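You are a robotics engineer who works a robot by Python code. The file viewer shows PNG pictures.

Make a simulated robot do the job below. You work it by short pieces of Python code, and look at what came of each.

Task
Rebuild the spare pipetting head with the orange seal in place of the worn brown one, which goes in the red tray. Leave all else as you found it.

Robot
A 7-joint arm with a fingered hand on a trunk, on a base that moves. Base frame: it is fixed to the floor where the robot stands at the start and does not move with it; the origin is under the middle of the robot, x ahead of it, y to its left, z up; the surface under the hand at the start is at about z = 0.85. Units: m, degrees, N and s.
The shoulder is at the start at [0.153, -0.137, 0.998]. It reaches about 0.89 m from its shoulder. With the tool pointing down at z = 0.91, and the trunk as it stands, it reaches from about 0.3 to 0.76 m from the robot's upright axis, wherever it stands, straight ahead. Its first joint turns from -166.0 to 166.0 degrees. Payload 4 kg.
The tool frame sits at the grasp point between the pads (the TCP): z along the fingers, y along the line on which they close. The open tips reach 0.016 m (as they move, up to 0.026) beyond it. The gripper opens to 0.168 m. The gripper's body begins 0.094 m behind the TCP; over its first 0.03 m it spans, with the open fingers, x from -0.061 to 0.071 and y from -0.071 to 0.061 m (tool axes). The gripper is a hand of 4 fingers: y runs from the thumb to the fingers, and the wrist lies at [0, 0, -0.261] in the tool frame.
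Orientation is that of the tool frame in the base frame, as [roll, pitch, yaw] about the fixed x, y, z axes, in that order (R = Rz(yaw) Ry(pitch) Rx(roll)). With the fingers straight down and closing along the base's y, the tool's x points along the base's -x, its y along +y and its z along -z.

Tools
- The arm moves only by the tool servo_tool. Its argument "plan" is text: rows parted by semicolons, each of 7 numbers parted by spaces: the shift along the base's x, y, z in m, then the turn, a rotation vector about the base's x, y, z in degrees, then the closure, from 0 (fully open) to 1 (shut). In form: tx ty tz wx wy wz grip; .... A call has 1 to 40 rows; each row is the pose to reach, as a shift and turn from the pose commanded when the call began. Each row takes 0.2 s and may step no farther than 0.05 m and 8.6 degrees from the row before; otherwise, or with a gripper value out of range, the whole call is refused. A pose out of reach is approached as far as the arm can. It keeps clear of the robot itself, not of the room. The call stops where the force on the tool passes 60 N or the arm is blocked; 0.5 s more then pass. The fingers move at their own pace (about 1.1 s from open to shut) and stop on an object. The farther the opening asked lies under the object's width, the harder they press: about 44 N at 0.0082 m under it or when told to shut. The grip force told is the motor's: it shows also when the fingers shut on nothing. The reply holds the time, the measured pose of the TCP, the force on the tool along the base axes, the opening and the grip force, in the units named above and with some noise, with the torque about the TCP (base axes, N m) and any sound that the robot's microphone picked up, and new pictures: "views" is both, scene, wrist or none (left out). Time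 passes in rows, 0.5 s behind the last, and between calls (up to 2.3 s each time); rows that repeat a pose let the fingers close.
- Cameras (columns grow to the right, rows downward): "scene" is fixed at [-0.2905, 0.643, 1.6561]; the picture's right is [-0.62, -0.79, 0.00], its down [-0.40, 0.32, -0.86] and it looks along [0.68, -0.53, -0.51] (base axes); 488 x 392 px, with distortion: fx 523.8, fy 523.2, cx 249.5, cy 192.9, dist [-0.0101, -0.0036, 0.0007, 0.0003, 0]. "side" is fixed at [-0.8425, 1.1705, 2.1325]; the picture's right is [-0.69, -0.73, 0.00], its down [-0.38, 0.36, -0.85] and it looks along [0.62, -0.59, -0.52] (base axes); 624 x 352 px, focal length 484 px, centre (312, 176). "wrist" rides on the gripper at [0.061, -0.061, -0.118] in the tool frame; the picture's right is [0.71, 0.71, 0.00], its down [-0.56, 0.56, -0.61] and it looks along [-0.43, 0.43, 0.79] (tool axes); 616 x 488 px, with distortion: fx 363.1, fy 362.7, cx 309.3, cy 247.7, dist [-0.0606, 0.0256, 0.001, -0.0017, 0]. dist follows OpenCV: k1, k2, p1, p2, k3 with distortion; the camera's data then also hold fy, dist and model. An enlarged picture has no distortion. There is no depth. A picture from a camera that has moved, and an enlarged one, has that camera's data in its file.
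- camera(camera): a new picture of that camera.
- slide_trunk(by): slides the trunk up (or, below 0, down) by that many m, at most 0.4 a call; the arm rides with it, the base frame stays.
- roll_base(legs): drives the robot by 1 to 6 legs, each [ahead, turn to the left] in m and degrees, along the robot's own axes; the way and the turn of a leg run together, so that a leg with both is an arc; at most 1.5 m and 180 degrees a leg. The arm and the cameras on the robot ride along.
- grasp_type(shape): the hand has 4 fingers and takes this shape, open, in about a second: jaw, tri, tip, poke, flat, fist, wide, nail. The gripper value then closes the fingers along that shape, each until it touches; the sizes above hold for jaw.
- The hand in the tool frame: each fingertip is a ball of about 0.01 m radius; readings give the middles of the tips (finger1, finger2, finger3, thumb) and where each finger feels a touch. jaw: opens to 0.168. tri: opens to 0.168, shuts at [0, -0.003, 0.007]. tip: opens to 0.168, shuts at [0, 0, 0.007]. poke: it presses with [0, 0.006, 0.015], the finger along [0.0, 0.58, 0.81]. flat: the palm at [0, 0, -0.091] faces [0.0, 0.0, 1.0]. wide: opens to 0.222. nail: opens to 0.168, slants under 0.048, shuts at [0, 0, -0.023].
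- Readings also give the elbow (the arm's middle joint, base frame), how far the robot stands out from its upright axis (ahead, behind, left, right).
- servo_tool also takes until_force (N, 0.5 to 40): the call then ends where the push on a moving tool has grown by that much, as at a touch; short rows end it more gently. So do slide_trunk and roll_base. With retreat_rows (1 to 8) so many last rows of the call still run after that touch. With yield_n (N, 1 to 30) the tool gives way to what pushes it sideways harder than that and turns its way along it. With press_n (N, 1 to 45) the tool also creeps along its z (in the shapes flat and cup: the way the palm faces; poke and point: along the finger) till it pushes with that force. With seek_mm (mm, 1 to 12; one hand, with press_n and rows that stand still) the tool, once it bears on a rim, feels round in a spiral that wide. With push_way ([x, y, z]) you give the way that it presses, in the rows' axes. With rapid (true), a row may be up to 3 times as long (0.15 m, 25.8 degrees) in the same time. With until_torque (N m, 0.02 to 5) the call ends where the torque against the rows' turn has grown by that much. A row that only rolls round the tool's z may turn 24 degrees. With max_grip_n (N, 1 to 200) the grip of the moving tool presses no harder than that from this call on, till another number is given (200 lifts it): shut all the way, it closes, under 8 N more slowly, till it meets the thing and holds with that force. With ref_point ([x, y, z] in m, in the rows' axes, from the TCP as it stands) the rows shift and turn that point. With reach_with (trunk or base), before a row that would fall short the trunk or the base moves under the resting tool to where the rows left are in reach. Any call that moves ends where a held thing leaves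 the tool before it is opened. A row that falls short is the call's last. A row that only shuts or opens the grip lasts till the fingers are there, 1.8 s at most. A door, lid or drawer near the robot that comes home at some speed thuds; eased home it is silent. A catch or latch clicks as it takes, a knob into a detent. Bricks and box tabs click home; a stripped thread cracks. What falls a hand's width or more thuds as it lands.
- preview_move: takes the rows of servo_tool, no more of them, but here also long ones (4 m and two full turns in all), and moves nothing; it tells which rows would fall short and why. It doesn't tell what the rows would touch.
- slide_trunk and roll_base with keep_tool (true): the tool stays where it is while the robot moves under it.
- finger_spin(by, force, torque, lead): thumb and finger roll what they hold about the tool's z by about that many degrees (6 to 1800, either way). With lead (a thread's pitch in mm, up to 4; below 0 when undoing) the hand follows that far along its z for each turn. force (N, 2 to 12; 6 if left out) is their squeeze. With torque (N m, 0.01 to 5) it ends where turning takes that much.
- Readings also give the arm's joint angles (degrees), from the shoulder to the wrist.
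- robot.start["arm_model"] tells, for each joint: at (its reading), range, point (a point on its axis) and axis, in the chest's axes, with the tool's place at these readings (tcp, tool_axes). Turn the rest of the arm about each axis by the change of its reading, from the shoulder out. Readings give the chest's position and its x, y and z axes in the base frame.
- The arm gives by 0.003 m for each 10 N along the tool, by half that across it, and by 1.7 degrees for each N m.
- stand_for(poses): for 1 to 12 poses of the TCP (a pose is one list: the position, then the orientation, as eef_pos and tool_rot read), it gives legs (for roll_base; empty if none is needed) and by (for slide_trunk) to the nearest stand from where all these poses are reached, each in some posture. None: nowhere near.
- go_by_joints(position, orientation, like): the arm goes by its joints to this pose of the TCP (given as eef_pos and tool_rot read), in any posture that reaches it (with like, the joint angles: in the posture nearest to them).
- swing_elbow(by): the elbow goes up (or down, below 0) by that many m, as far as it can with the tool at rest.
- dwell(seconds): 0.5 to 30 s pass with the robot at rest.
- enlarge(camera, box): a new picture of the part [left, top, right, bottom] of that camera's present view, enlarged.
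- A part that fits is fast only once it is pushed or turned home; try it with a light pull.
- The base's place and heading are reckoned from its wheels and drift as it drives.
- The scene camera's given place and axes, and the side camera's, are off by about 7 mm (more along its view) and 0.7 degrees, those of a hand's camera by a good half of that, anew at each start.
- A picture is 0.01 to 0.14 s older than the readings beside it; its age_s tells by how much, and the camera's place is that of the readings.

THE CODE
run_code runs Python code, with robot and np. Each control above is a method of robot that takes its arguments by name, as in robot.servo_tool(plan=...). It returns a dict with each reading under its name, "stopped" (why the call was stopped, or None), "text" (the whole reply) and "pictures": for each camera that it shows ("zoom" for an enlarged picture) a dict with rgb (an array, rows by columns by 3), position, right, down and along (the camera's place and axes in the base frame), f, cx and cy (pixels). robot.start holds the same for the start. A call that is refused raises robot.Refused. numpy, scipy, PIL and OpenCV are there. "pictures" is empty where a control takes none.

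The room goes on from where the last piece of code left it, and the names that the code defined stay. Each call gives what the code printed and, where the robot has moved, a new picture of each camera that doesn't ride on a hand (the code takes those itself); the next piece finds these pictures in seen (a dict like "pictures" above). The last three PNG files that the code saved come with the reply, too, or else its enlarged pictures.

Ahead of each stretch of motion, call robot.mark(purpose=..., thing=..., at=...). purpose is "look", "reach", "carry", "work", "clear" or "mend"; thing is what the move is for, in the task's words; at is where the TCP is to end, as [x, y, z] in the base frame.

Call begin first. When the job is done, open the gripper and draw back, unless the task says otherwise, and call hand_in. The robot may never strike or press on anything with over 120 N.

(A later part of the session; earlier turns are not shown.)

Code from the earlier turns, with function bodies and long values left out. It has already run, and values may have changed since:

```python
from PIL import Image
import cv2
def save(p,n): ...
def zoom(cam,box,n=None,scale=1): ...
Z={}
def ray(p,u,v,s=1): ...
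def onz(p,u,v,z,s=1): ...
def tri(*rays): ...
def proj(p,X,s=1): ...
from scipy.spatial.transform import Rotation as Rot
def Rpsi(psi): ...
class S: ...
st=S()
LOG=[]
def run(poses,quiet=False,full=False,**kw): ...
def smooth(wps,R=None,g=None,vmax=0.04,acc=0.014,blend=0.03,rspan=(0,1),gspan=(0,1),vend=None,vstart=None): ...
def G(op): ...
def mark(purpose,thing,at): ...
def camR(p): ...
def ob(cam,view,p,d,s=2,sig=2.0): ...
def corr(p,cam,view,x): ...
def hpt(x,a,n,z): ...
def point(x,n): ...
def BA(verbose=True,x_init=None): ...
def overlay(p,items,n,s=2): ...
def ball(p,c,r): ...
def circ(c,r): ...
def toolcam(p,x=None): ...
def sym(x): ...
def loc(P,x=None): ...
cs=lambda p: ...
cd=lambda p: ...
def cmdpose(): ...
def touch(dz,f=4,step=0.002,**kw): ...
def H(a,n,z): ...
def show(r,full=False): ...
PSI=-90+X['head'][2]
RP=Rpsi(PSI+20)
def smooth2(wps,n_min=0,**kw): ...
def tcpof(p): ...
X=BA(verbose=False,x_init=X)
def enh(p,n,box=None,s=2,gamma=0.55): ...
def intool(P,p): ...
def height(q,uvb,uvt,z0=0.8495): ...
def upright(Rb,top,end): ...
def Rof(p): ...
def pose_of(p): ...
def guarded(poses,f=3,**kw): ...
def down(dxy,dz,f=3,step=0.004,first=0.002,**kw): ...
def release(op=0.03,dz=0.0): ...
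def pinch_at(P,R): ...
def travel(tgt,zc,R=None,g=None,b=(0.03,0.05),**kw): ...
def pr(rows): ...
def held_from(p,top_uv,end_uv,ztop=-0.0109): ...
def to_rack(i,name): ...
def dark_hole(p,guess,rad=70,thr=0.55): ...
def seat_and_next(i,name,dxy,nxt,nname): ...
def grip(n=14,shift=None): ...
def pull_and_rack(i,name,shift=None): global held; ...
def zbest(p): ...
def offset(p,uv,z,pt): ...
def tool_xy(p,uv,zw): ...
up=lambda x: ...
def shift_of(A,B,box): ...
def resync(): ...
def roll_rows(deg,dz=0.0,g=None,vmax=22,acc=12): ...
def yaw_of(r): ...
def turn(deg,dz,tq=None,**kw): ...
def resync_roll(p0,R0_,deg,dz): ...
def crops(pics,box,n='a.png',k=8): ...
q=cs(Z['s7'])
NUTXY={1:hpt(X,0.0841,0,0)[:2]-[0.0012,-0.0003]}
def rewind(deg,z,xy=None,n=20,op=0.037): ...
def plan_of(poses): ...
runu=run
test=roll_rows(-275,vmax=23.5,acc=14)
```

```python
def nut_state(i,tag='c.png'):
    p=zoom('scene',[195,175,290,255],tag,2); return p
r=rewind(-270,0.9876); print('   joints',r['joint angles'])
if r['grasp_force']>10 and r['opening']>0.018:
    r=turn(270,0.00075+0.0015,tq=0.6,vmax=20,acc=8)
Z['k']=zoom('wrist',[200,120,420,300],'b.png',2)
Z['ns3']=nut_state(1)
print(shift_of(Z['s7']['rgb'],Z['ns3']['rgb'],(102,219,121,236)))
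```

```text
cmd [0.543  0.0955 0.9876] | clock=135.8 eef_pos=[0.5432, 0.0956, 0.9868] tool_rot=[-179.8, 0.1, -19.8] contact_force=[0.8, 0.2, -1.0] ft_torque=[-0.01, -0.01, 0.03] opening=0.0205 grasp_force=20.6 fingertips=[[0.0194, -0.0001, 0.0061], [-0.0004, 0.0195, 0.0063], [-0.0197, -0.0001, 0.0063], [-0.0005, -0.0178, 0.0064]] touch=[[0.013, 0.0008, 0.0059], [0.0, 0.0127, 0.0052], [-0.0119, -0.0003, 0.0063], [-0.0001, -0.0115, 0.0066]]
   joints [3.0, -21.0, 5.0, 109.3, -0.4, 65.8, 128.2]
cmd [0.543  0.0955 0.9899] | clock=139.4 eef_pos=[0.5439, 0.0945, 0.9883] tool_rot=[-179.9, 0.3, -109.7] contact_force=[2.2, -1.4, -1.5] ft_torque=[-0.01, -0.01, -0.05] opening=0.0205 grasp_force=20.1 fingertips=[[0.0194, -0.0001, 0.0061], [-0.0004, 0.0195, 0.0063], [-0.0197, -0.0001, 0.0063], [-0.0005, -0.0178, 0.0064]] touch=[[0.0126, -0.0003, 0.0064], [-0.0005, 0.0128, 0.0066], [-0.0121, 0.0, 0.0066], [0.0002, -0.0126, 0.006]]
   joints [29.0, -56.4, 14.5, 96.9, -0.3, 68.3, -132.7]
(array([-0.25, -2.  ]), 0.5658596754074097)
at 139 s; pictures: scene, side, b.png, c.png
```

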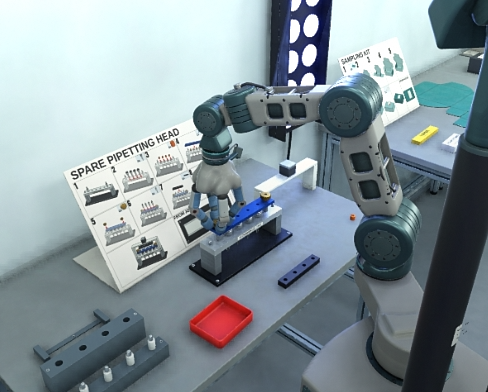

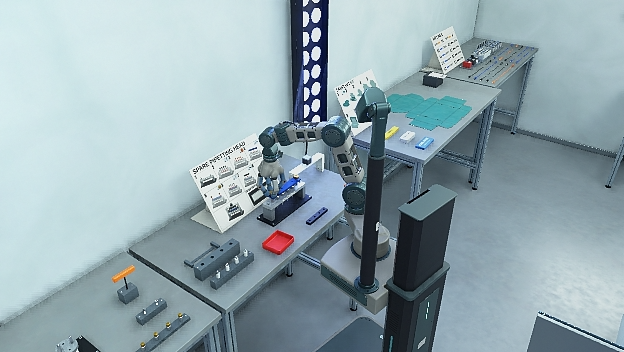

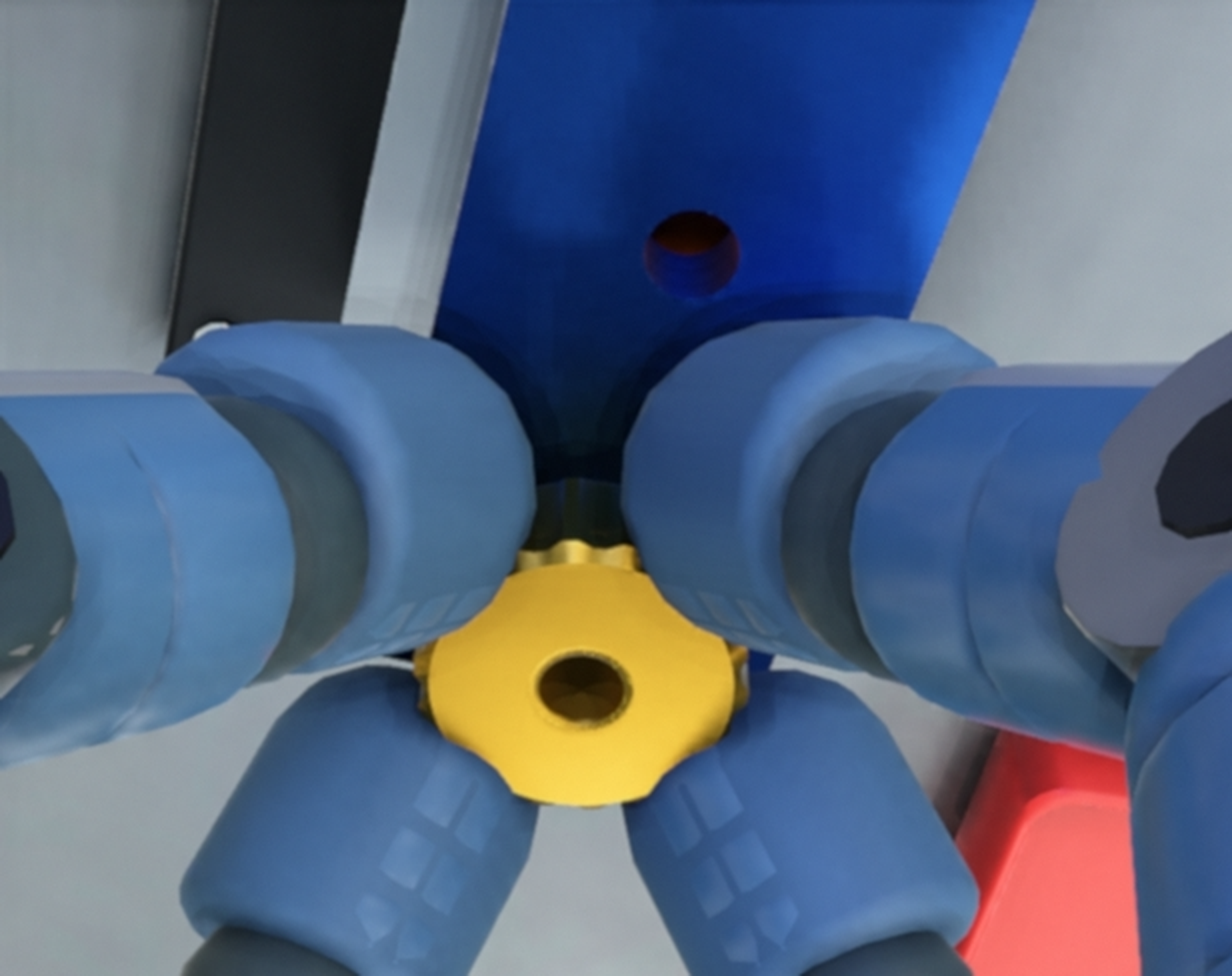

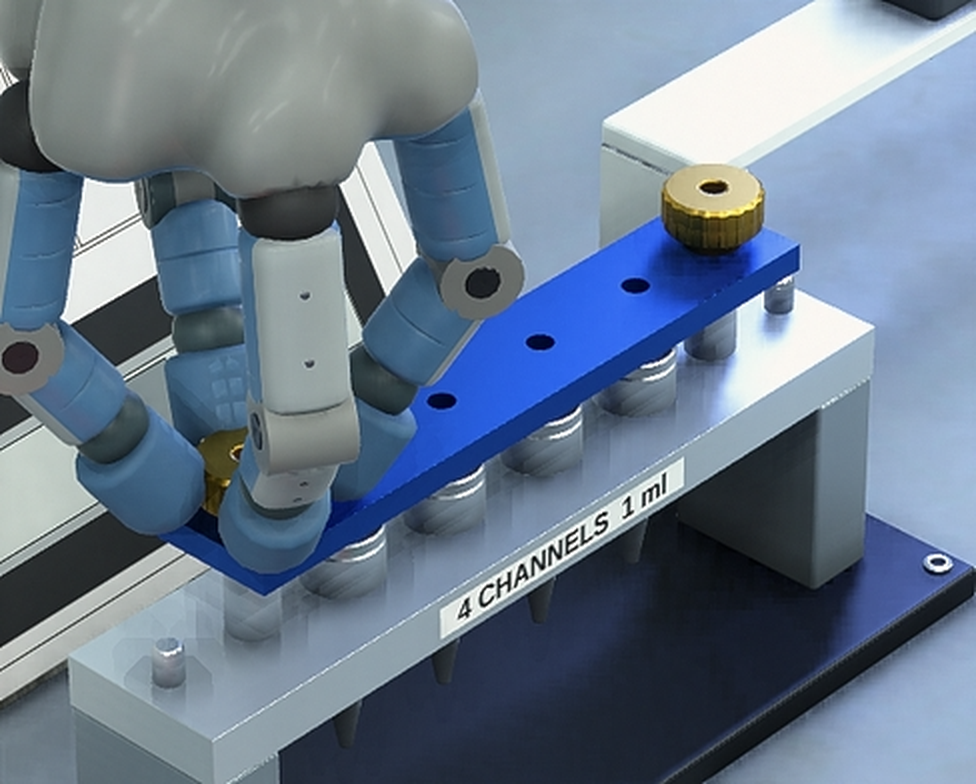

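```python
turned=425.0
xy=np.array([0.5437,0.0952])
def stroke_up():
    global turned
    z=0.9872+turned/360*0.001
    r=rewind(-270,z,xy)
    if not(r['grasp_force']>10 and r['opening']>0.018): return None
    z0=r['eef_pos'][2]
    r=turn(270,0.00075+0.003,tq=0.6,vmax=20,acc=8); turned+=270
    p=nut_state(1); sh=shift_of(Z['ns3']['rgb'],p['rgb'],(103,217,120,234))
    print('turned',turned,'rise by picture',1.15-sh[0][1]/1.75,sh,'by thread',turned/360,'fz',r['contact_force'][2])
    return r
r=stroke_up()
if r and r['contact_force'][2]<-2.5: r=stroke_up()
Z['k']=zoom('wrist',[200,120,420,300],'b.png',2)
```

```text
cmd [0.5437 0.0952 0.9884] | clock=144.6 eef_pos=[0.5455, 0.0954, 0.9888] tool_rot=[179.9, 0.1, -19.8] contact_force=[0.7, 1.7, 0.1] ft_torque=[0.01, -0.01, -0.02] opening=0.0188 grasp_force=14.4 fingertips=[[0.0172, -0.0005, 0.0071], [-0.0004, 0.0195, 0.0063], [-0.0206, -0.0003, 0.007], [-0.0001, -0.0181, 0.0068]] touch=[[0.0119, 0.0009, 0.0073], [0.0, 0.0127, 0.0054], [-0.013, -0.0007, 0.0071], [0.0008, -0.0117, 0.007]]
cmd [0.5437 0.0952 0.9921] | clock=148.3 eef_pos=[0.5435, 0.0947, 0.9892] tool_rot=[179.5, -0.1, -110.0] contact_force=[-1.4, -0.2, -7.4] ft_torque=[-0.01, 0.01, -0.05] opening=0.0194 grasp_force=19.6 fingertips=[[0.0184, 0.0005, 0.0061], [-0.0004, 0.0195, 0.0063], [-0.0186, 0.0004, 0.0076], [0.0005, -0.0183, 0.0064]] touch=[[0.0119, 0.0002, 0.006], [-0.0005, 0.013, 0.0062], [-0.0136, 0.0006, 0.0073], [-0.0004, -0.0117, 0.0072]]
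   joints [28.8, -55.8, 14.7, 96.1, -0.6, 69.5, -132.4]
turned 695.0 rise by picture 1.9357142857142855 (array([ 0.   , -1.375]), 0.9482204914093018) by thread 1.9305555555555556 fz -7.4
cmd [0.5437 0.0952 0.9891] | clock=153.6 eef_pos=[0.5435, 0.0944, 0.9898] tool_rot=[179.9, 0.2, -19.8] contact_force=[0.7, 1.1, -0.3] ft_torque=[0.01, 0.03, 0.0] opening=0.0232 grasp_force=12.6 fingertips=[[0.0199, -0.0004, 0.0058], [-0.0002, 0.0204, 0.006], [-0.0218, 0.0002, 0.0067], [-0.0001, -0.0207, 0.0057]] touch=[[0.0127, -0.0006, 0.0062], [-0.0003, 0.0111, 0.0065], [-0.0128, -0.0003, 0.0067], [-0.0005, -0.0125, 0.0056]]
cmd [0.5437 0.0952 0.9929] | clock=157.4 eef_pos=[0.5444, 0.0963, 0.9903] tool_rot=[179.6, 0.0, -109.9] contact_force=[-3.3, -0.3, -6.3] ft_torque=[-0.03, 0.01, -0.01] opening=0.0229 grasp_force=20.2 fingertips=[[0.0187, -0.0006, 0.0063], [0.0004, 0.0193, 0.0061], [-0.0191, 0.0003, 0.0068], [0.0, -0.0187, 0.0063]] touch=[[0.0117, -0.0004, 0.0057], [-0.0007, 0.0133, 0.0054], [-0.0129, 0.0, 0.0062], [-0.0003, -0.0133, 0.0061]]
   joints [29.9, -57.2, 15.3, 95.3, -0.8, 69.6, -131.9]
turned 965.0 rise by picture 2.65 (array([ 0.   , -2.625]), 0.943656861782074) by thread 2.6805555555555554 fz -6.3
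at 157 s; pictures: scene, side, c.png, b.png
```

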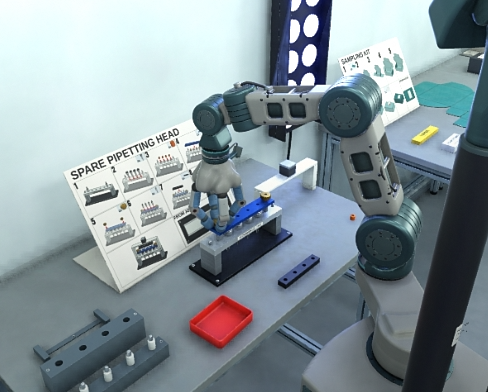

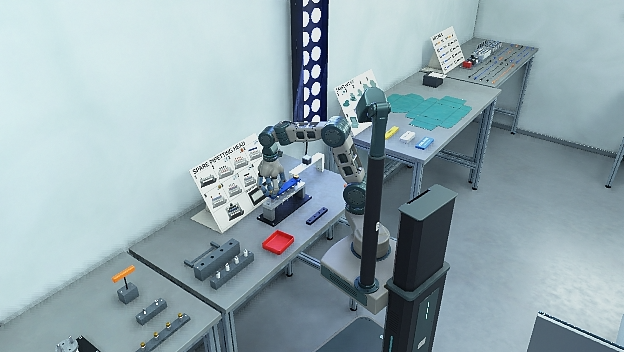

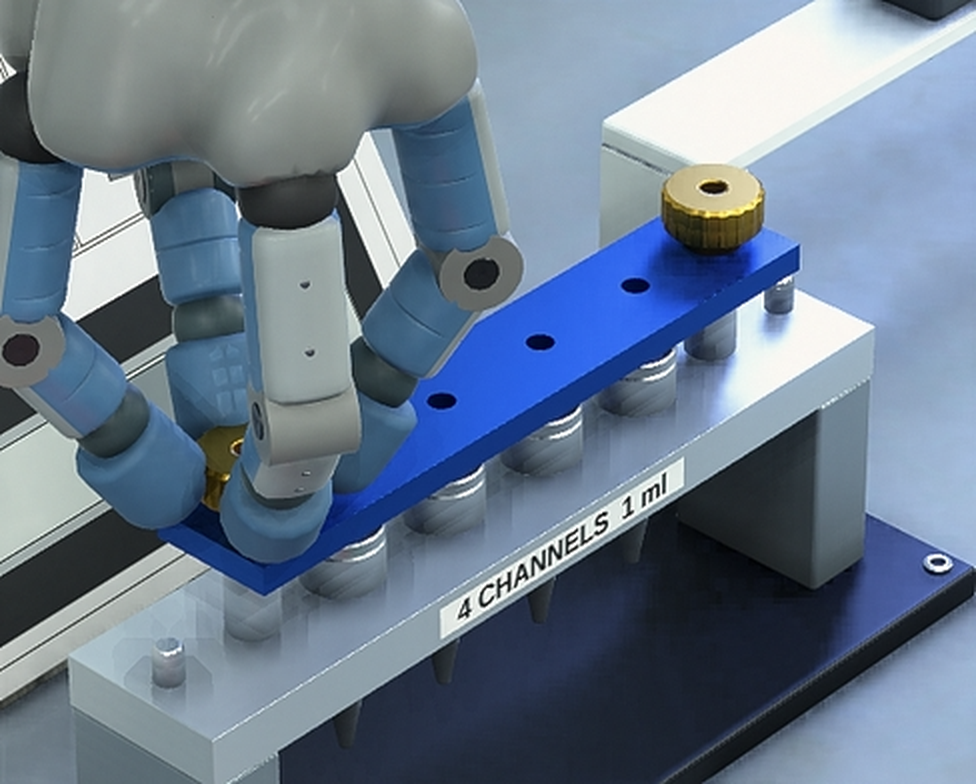

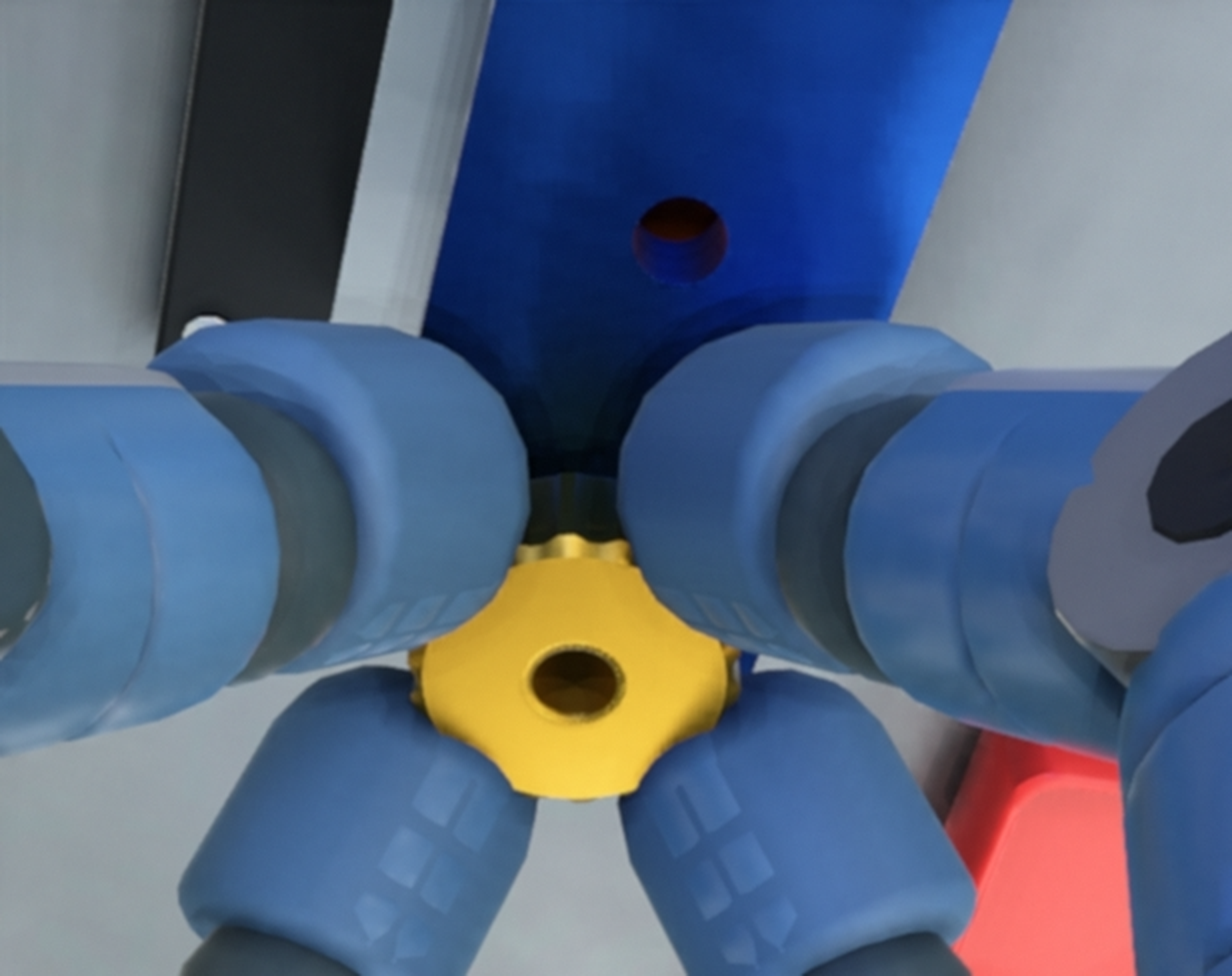

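```python
def stroke_up(zbase=0.9855):
    global turned
    z=max(0.9872,zbase+turned/360*0.001)
    r=rewind(-270,z,xy)
    if not(r['grasp_force']>8 and r['opening']>0.018): return None
    r=turn(270,0.00075+0.003,tq=0.6,vmax=20,acc=8); turned+=270
    print('turned',turned,'fz',r['contact_force'][2])
    return r
for k in range(5):
    r=stroke_up()
    if not r or r['contact_force'][2]>-2.8 or r['stopped']: break
Z['k']=zoom('wrist',[200,120,420,300],'b.png',2); p=nut_state(1)
crops([Z['ns3'],p],(90,195,150,270))
```

```text
cmd [0.5437 0.0952 0.9882] | clock=162.9 eef_pos=[0.5448, 0.096, 0.9887] tool_rot=[-179.9, 0.2, -20.0] contact_force=[0.1, 0.6, 0.9] ft_torque=[-0.02, 0.03, -0.01] opening=0.0206 grasp_force=19.9 fingertips=[[0.0187, -0.0006, 0.0063], [0.0002, 0.0202, 0.006], [-0.0191, 0.0003, 0.0068], [-0.0003, -0.0182, 0.0059]] touch=[[0.0121, 0.0002, 0.0055], [0.0004, 0.0132, 0.0065], [-0.0137, 0.0002, 0.0053], [0.0001, -0.0119, 0.005]]
cmd [0.5437 0.0952 0.9919] | clock=166.5 eef_pos=[0.544, 0.0937, 0.99] tool_rot=[179.9, -0.2, -110.0] contact_force=[3.0, -0.3, -10.1] ft_torque=[0.0, -0.03, -0.02] opening=0.0206 grasp_force=19.6 fingertips=[[0.0187, -0.0006, 0.0063], [0.0002, 0.0202, 0.006], [-0.0191, 0.0003, 0.0068], [-0.0003, -0.0182, 0.0059]] touch=[[0.012, 0.0005, 0.0056], [0.0009, 0.013, 0.006], [-0.013, 0.0004, 0.0057], [0.0, -0.0119, 0.0059]]
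   joints [29.3, -56.7, 14.9, 95.9, -0.2, 69.4, -132.4]
turned 1235.0 fz -10.1
cmd [0.5437 0.0952 0.9889] | clock=171.8 eef_pos=[0.5436, 0.0937, 0.9898] tool_rot=[179.9, 0.0, -19.8] contact_force=[-0.8, -0.7, -0.7] ft_torque=[-0.01, 0.02, 0.01] opening=0.0204 grasp_force=13.8 fingertips=[[0.0187, -0.0006, 0.0063], [0.0005, 0.0195, 0.0073], [-0.0193, -0.0003, 0.007], [-0.0001, -0.0192, 0.0055]] touch=[[0.0119, -0.0005, 0.006], [-0.0001, 0.0118, 0.0068], [-0.0127, 0.0007, 0.0074], [-0.0002, -0.012, 0.0063]]
cmd [0.5437 0.0952 0.9927] | clock=175.6 eef_pos=[0.5443, 0.0963, 0.9928] tool_rot=[179.8, 0.0, -109.8] contact_force=[-0.3, 0.0, -0.6] ft_torque=[0.0, 0.01, -0.01] opening=0.0209 grasp_force=14.0 fingertips=[[0.0187, -0.0006, 0.0063], [0.0005, 0.0195, 0.0073], [-0.0193, -0.0003, 0.007], [-0.0001, -0.0192, 0.0055]] touch=[[0.0117, 0.0001, 0.0066], [-0.0001, 0.0118, 0.0072], [-0.0129, -0.0001, 0.007], [-0.0003, -0.0134, 0.0059]]
   joints [30.6, -58.3, 15.4, 94.5, 0.0, 70.2, -132.4]
turned 1505.0 fz -0.6
at 176 s; pictures: scene, side, b.png, c.png, a.png
```

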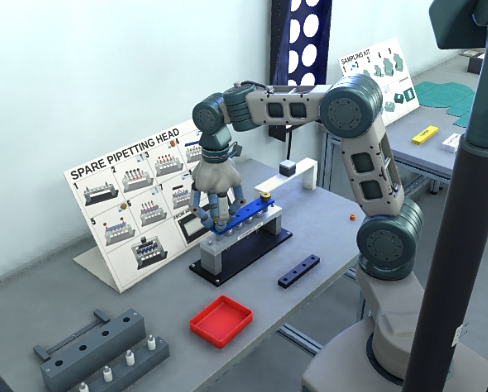

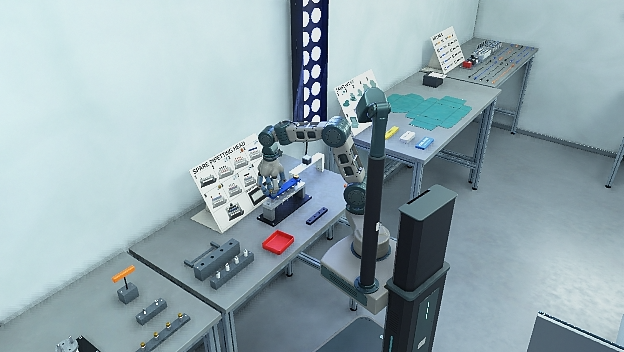

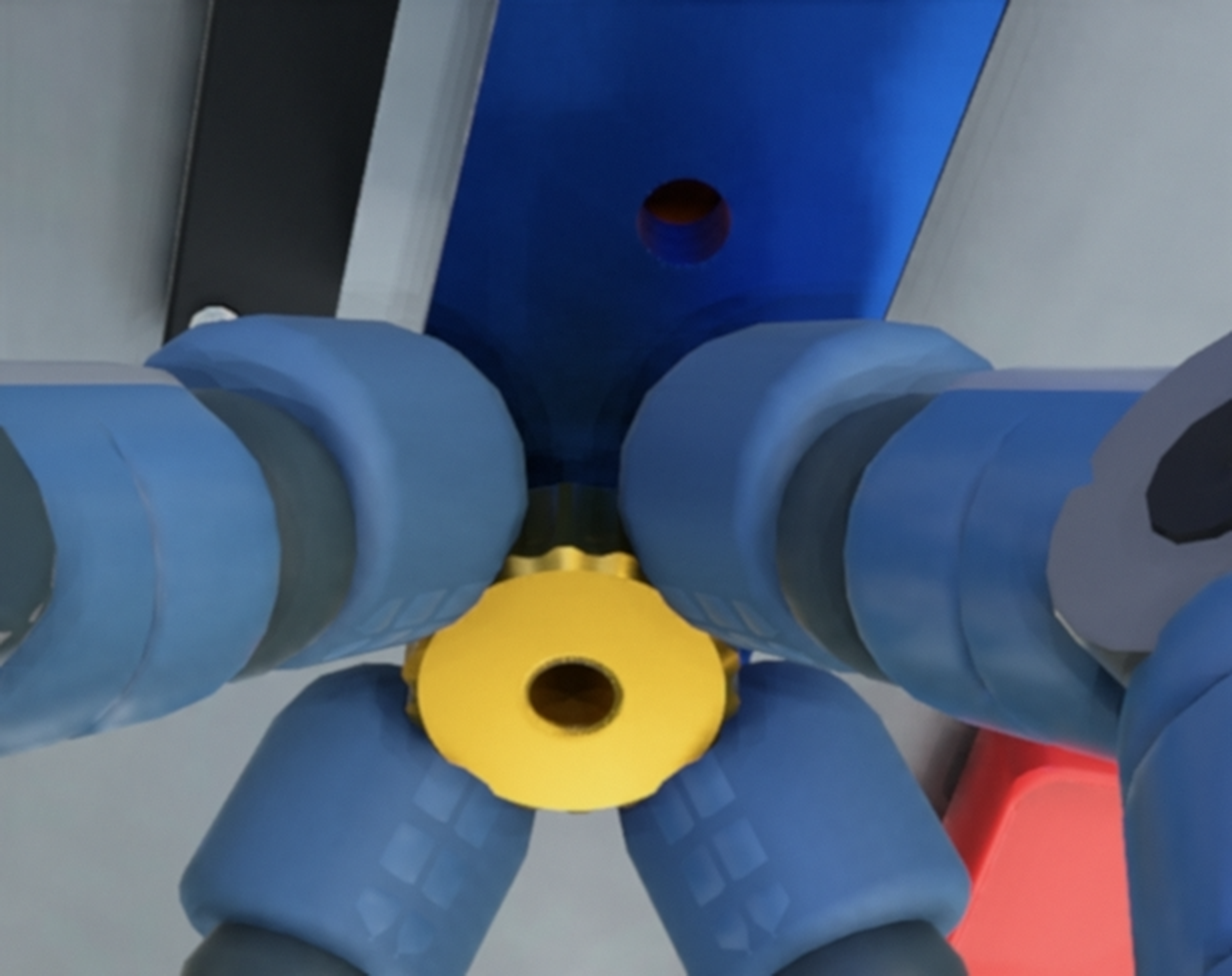

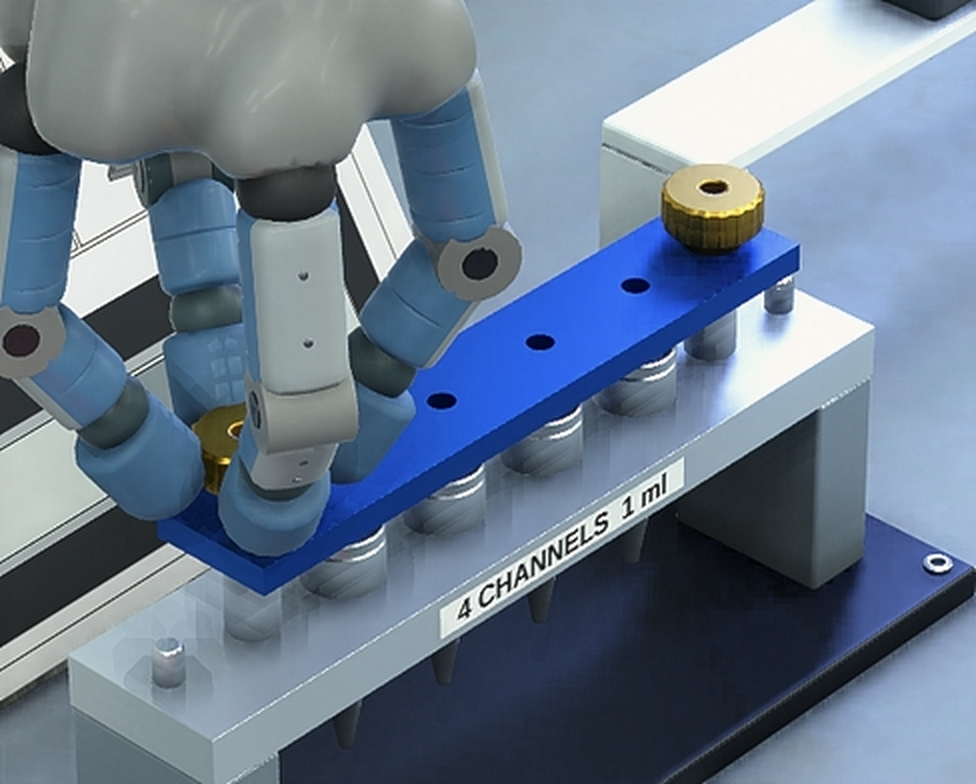

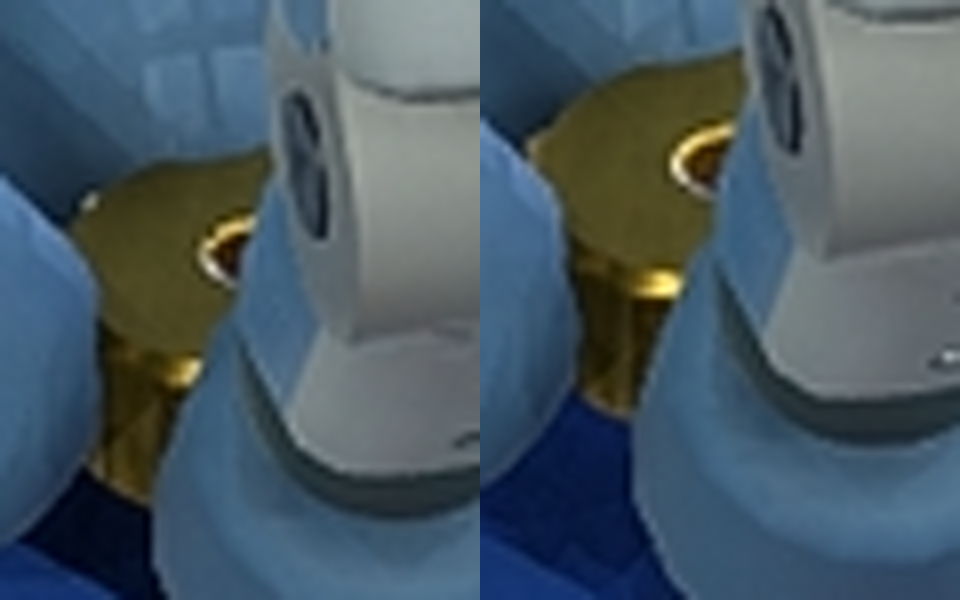

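```python
ZB=0.9045
NA={1:0.50,2:0.40}
def park_nut(i,name):
    tgt=hpt(X,NA[i],-0.030,ZB+0.018+0.006)
    mark('carry',name,tgt-[0,0,0.006])
    rows=smooth([st.p+[0,0,0.05],np.r_[tgt[:2],1.01],tgt],R=RP,blend=[0.025,0.05],vend=0.007,vstart=0.005,rspan=(0.04,0.92)); print(len(rows)); pr(rows[:7])
    print(robot.preview_move(plan=plan_of(rows))['text'][:40])
    r=run(rows,max_grip_n=16)
    r=down((0,0),0.011,f=2.5,step=0.002)
    Z['k']=zoom('wrist',[200,120,420,300],'b.png',2); print(loc(tcpof(Z['k'])),loc(st.p))
    return r
r=park_nut(1,'left thumb nut')
Z['stud']=zoom('scene',[195,195,255,245],'c.png',2)
```

```text
25
(0.085 -0.002 0.995) (0.085 -0.002 1.003) (0.085 -0.002 1.015) (0.088 -0.002 1.031) (0.105 -0.003 1.041) (0.130 -0.005 1.039) (0.156 -0.006 1.037)
every row is in reach
fingertips at the 
cmd [0.4431 0.499  0.9285] | clock=181.1 eef_pos=[0.4437, 0.4989, 0.9292] tool_rot=[179.7, 0.1, 120.1] contact_force=[-0.5, -0.2, -0.7] ft_torque=[0.01, -0.03, -0.01] opening=0.0211 grasp_force=10.9 fingertips=[[0.0187, -0.0006, 0.0063], [0.0005, 0.0195, 0.0073], [-0.0193, -0.0003, 0.007], [0.0006, -0.0199, 0.0059]] touch=[[0.012, -0.0002, 0.0066], [-0.0003, 0.0116, 0.0075], [-0.013, 0.0, 0.0068], [0.0002, -0.0139, 0.0062]]
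cmd [0.4429 0.4989 0.9231] | clock=182.7 eef_pos=[0.4441, 0.4994, 0.9244] tool_rot=[179.7, 0.1, 120.2] contact_force=[0.3, -0.4, 0.7] ft_torque=[-0.03, -0.04, -0.03] opening=0.0204 grasp_force=12.7 fingertips=[[0.0187, -0.0006, 0.0063], [0.0003, 0.0182, 0.0065], [-0.0193, -0.0003, 0.007], [0.0006, -0.0199, 0.0059]] touch=[[0.0117, 0.0, 0.0064], [-0.0002, 0.0116, 0.0072], [-0.0134, 0.0003, 0.0065], [0.0001, -0.013, 0.0063]]
    stopped in row 5: the force on the tool changed by as much as was asked; the commanded pose now lies on the row's line, as far along as the tool got
[ 0.4996 -0.0306  0.9234] [ 0.4999 -0.0302  0.9231]
at 183 s; pictures: scene, side, b.png, c.png
```

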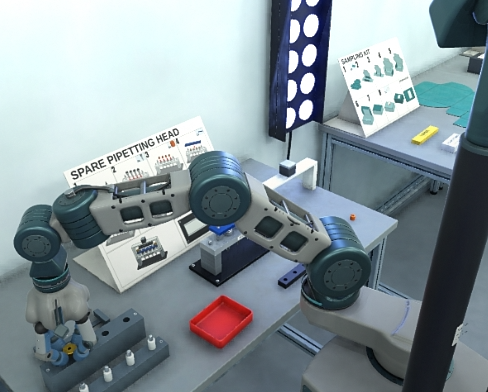

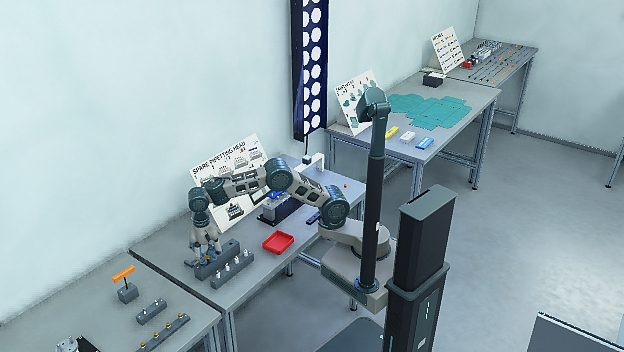

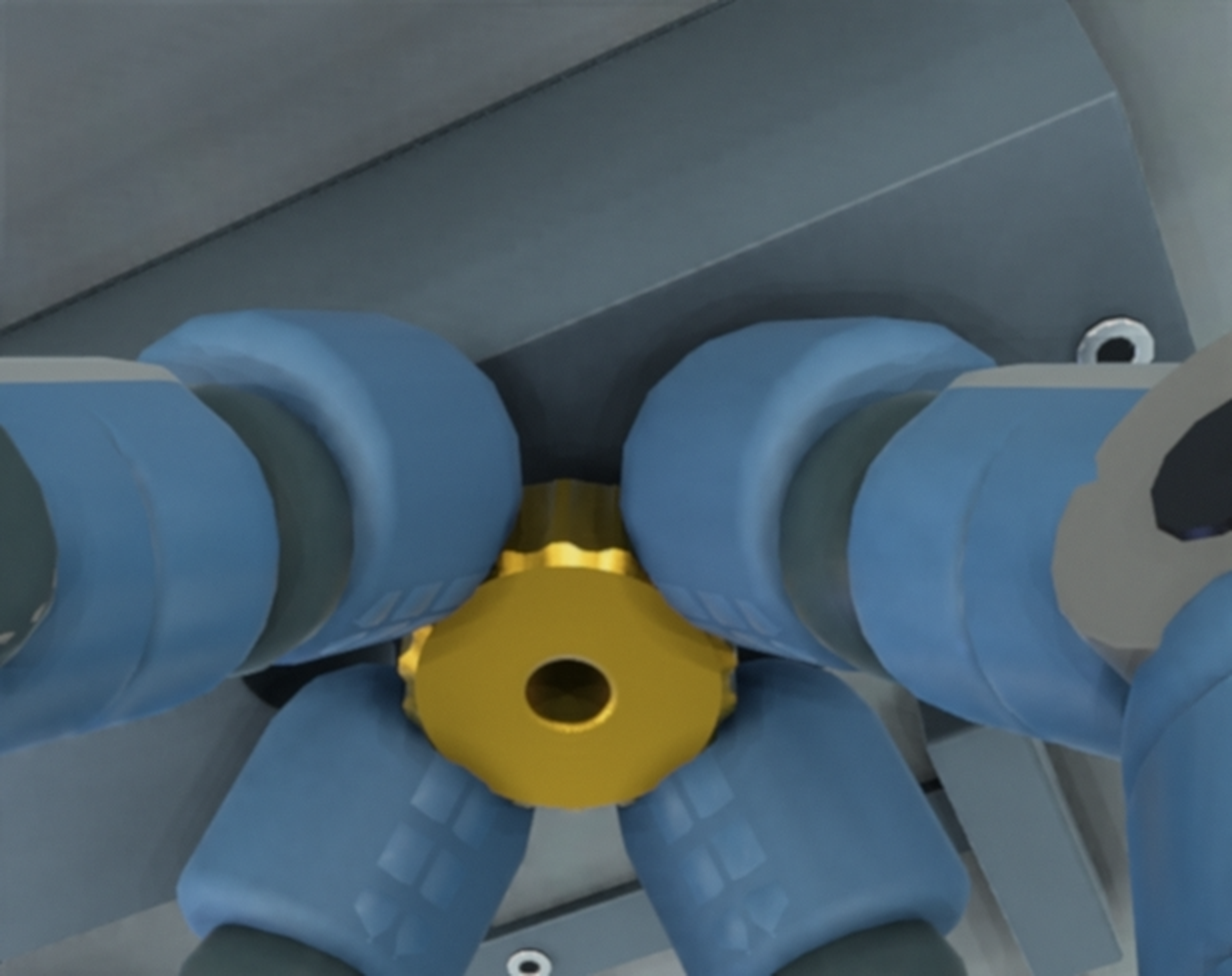

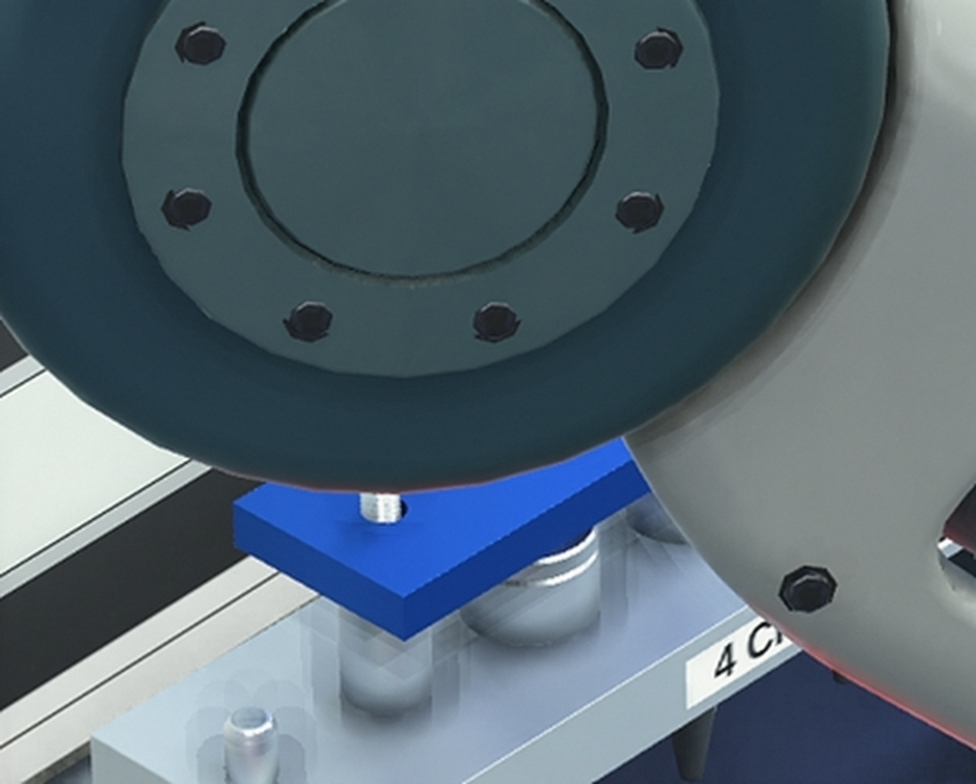

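```python
NK={1:st.p.copy()}
mark('clear','left thumb nut',st.p+[0,0,0.05])
release(0.04,dz=0.0)
st.R=Rot.from_euler('xyz',[179.8,0.08,120.08],degrees=True).as_matrix()
RN2=Rpsi(PSI+20-158)
tgt=hpt(X,-0.0841,-0.0006,0.9872)
mark('reach','right thumb nut',tgt)
rows=travel(tgt,(1.01,1.055),R=RN2,g=G(0.044),b=(0.06,0.035),vend=0.005,rspan=(0.04,0.95)); print(len(rows),robot.preview_move(plan=plan_of(rows))['text'][:40])
r=run(rows); print(r['joint angles'])
Z['k']=zoom('wrist',[200,120,420,300],'a.png',2); print(loc(pose_of(Z['k'])[0]),loc(st.p))
Z['stud']=zoom('scene',[195,195,255,245],'c.png',2)
Z['nk']=zoom('scene',[40,310,140,390],'b.png',2)
```

```text
cmd [0.4429 0.4989 0.9231] | clock=183.8 eef_pos=[0.444, 0.4994, 0.9243] tool_rot=[179.7, 0.1, 120.2] contact_force=[-0.4, 0.2, 0.6] ft_torque=[0.02, -0.01, 0.0] opening=0.0419 grasp_force=0.0 fingertips=[[0.029, 0.0, 0.006], [-0.0009, 0.0292, 0.0064], [-0.0312, -0.0002, 0.0061], [0.0006, -0.0299, 0.0075]]
    mean force: [0.13, 0.1, 0.46]
28 every row is in reach
fingertips at the 
cmd [ 0.5742 -0.071   0.9872] | clock=189.9 eef_pos=[0.5748, -0.0713, 0.9883] tool_rot=[-179.9, 0.1, -38.0] contact_force=[-0.8, -0.3, 1.0] ft_torque=[-0.01, -0.04, -0.01] opening=0.0432 grasp_force=0.1 fingertips=[[0.0311, -0.0002, 0.0062], [0.0003, 0.0314, 0.0059], [-0.0312, -0.0002, 0.0061], [-0.0003, -0.0314, 0.0068]]
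[16.8, -12.9, 9.6, 103.6, -0.4, 66.8, 124.5]
[-0.0841  0.0012  0.9886] [-0.0841 -0.0006  0.9872]
at 190 s; pictures: scene, side, a.png, c.png, b.png
```

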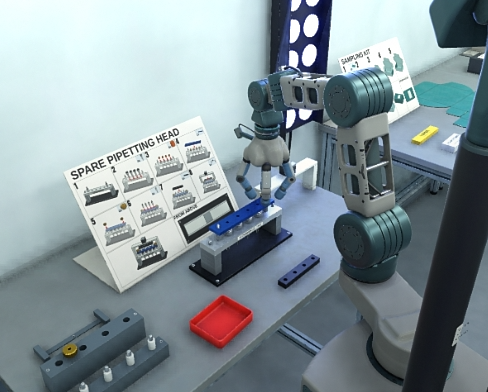

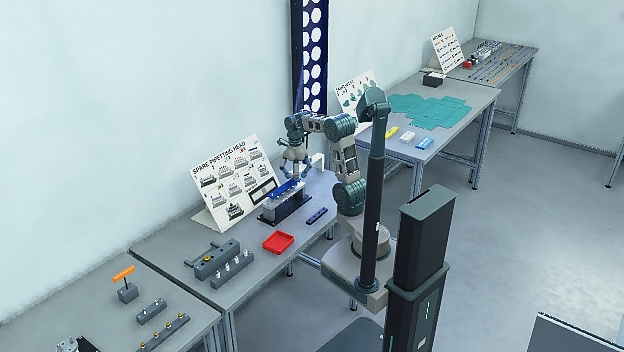

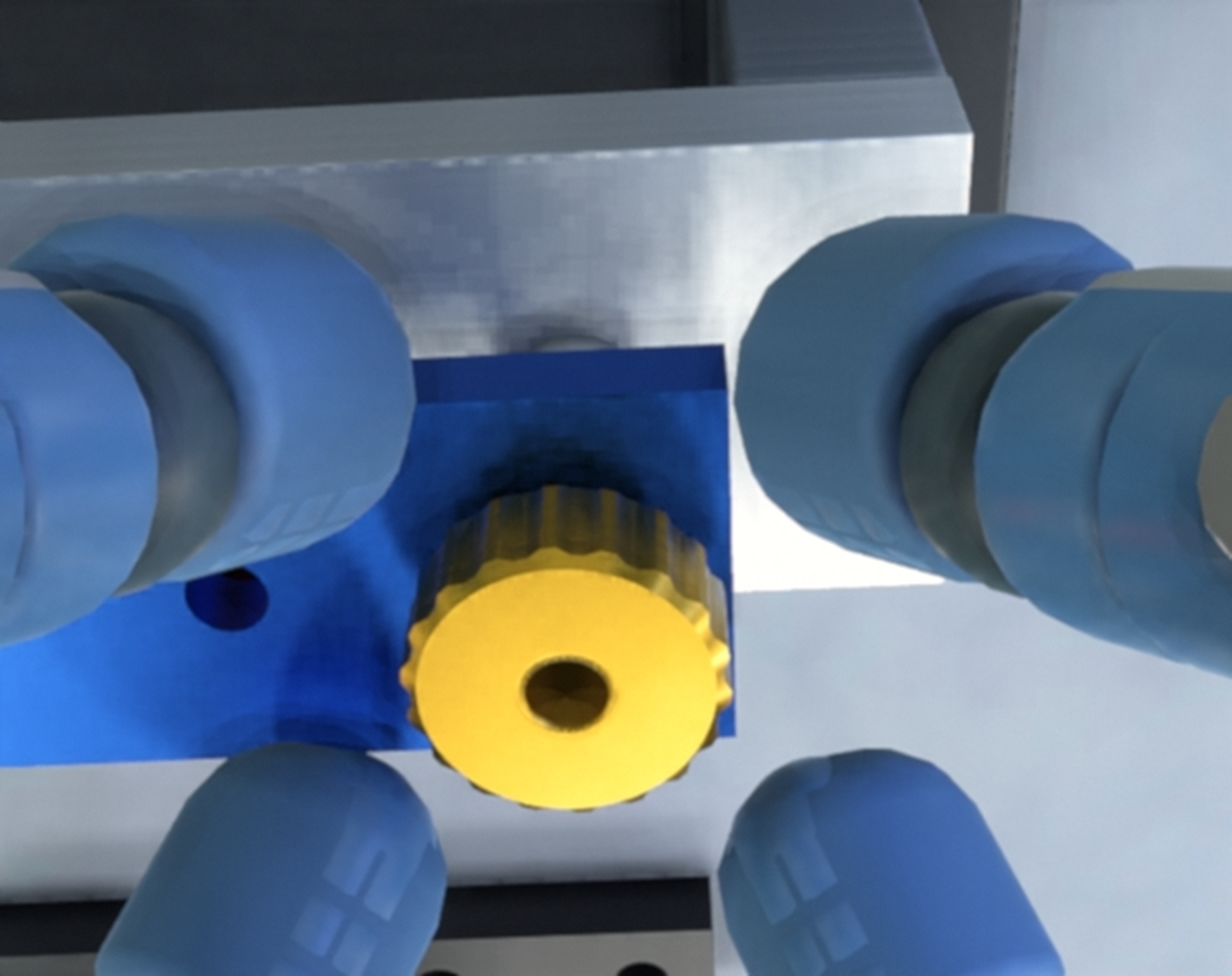

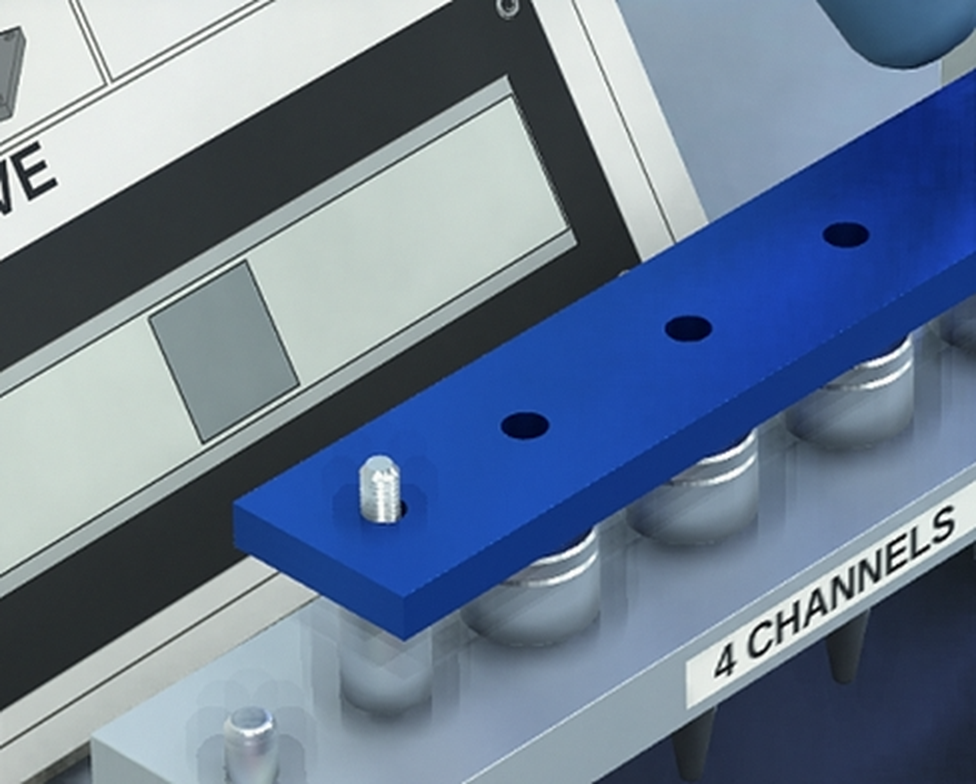

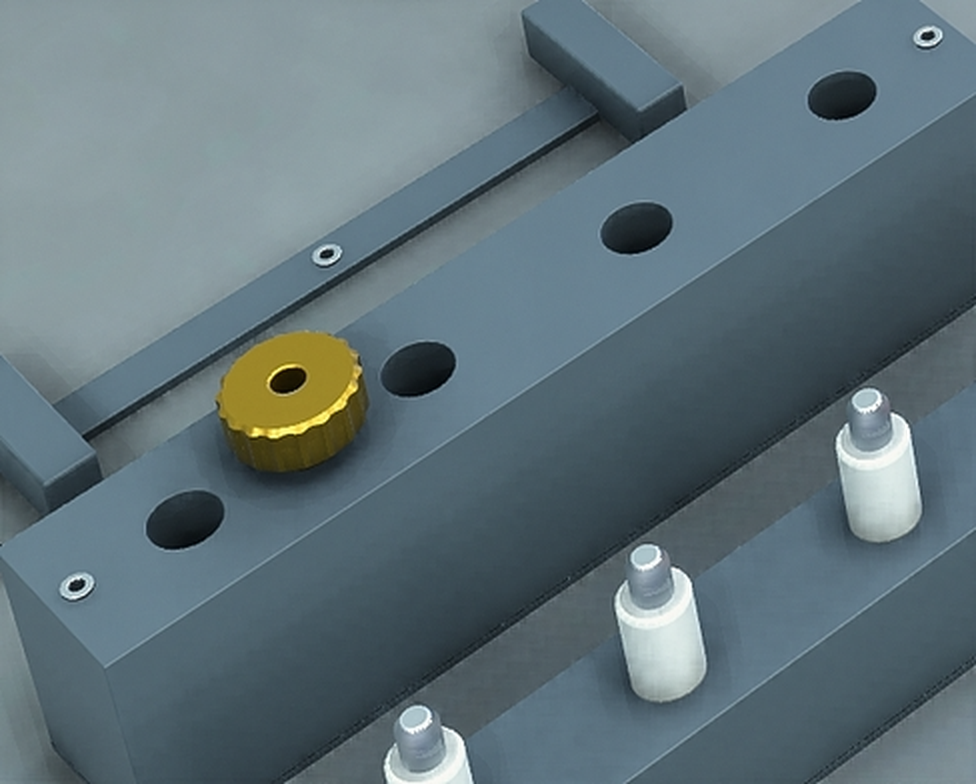

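```python
t=tool_xy(Z['k'],(567,694),0.9832); print(t)
mark('work','right thumb nut',st.p+[0,0,0.005])
p=st.p+st.R@np.array([t[0]*0.6,t[1]*0.6,0.0007]); print(loc(p))
r=run([(p,st.R,st.g),(p,st.R,1.0)],max_grip_n=20)
xy=st.p[:2].copy(); turned=0
if r['grasp_force']>8:
    r=turn(270,0.00075+0.001,tq=0.7,vmax=20,acc=5); turned=270
Z['k']=zoom('wrist',[200,120,420,300],'b.png',2); p=nut_state(2)
```

```text
[-0.0019  0.0008  0.0048]
[-0.0836 -0.0017  0.9865]
cmd [ 0.573  -0.0707  0.9865] | clock=191.7 eef_pos=[0.5751, -0.0695, 0.9872] tool_rot=[-179.9, 0.1, -37.9] contact_force=[0.8, 1.7, -0.5] ft_torque=[0.01, 0.01, 0.01] opening=0.0201 grasp_force=13.9 fingertips=[[0.019, 0.0005, 0.0064], [0.0007, 0.0202, 0.0062], [-0.0198, 0.0001, 0.0068], [-0.0008, -0.0182, 0.0074]] touch=[[0.0112, -0.0009, 0.0057], [0.0001, 0.0141, 0.0061], [-0.0131, 0.0003, 0.0064], [-0.0003, -0.0114, 0.0067]]
cmd [ 0.573  -0.0707  0.9882] | clock=195.8 eef_pos=[0.5735, -0.0715, 0.9872] tool_rot=[-179.7, -0.1, -127.8] contact_force=[2.3, -0.7, -2.5] ft_torque=[-0.04, -0.01, -0.04] opening=0.021 grasp_force=19.8 fingertips=[[0.019, 0.0005, 0.0064], [0.0007, 0.0202, 0.0062], [-0.019, 0.0002, 0.006], [-0.0005, -0.0182, 0.0053]] touch=[[0.0116, 0.0001, 0.0065], [0.0002, 0.0134, 0.0066], [-0.0137, 0.0004, 0.0051], [0.0002, -0.0112, 0.0061]]
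   joints [43.2, -49.7, 17.5, 92.9, 0.5, 69.5, -136.2]
at 196 s; pictures: scene, side, b.png, c.png
```

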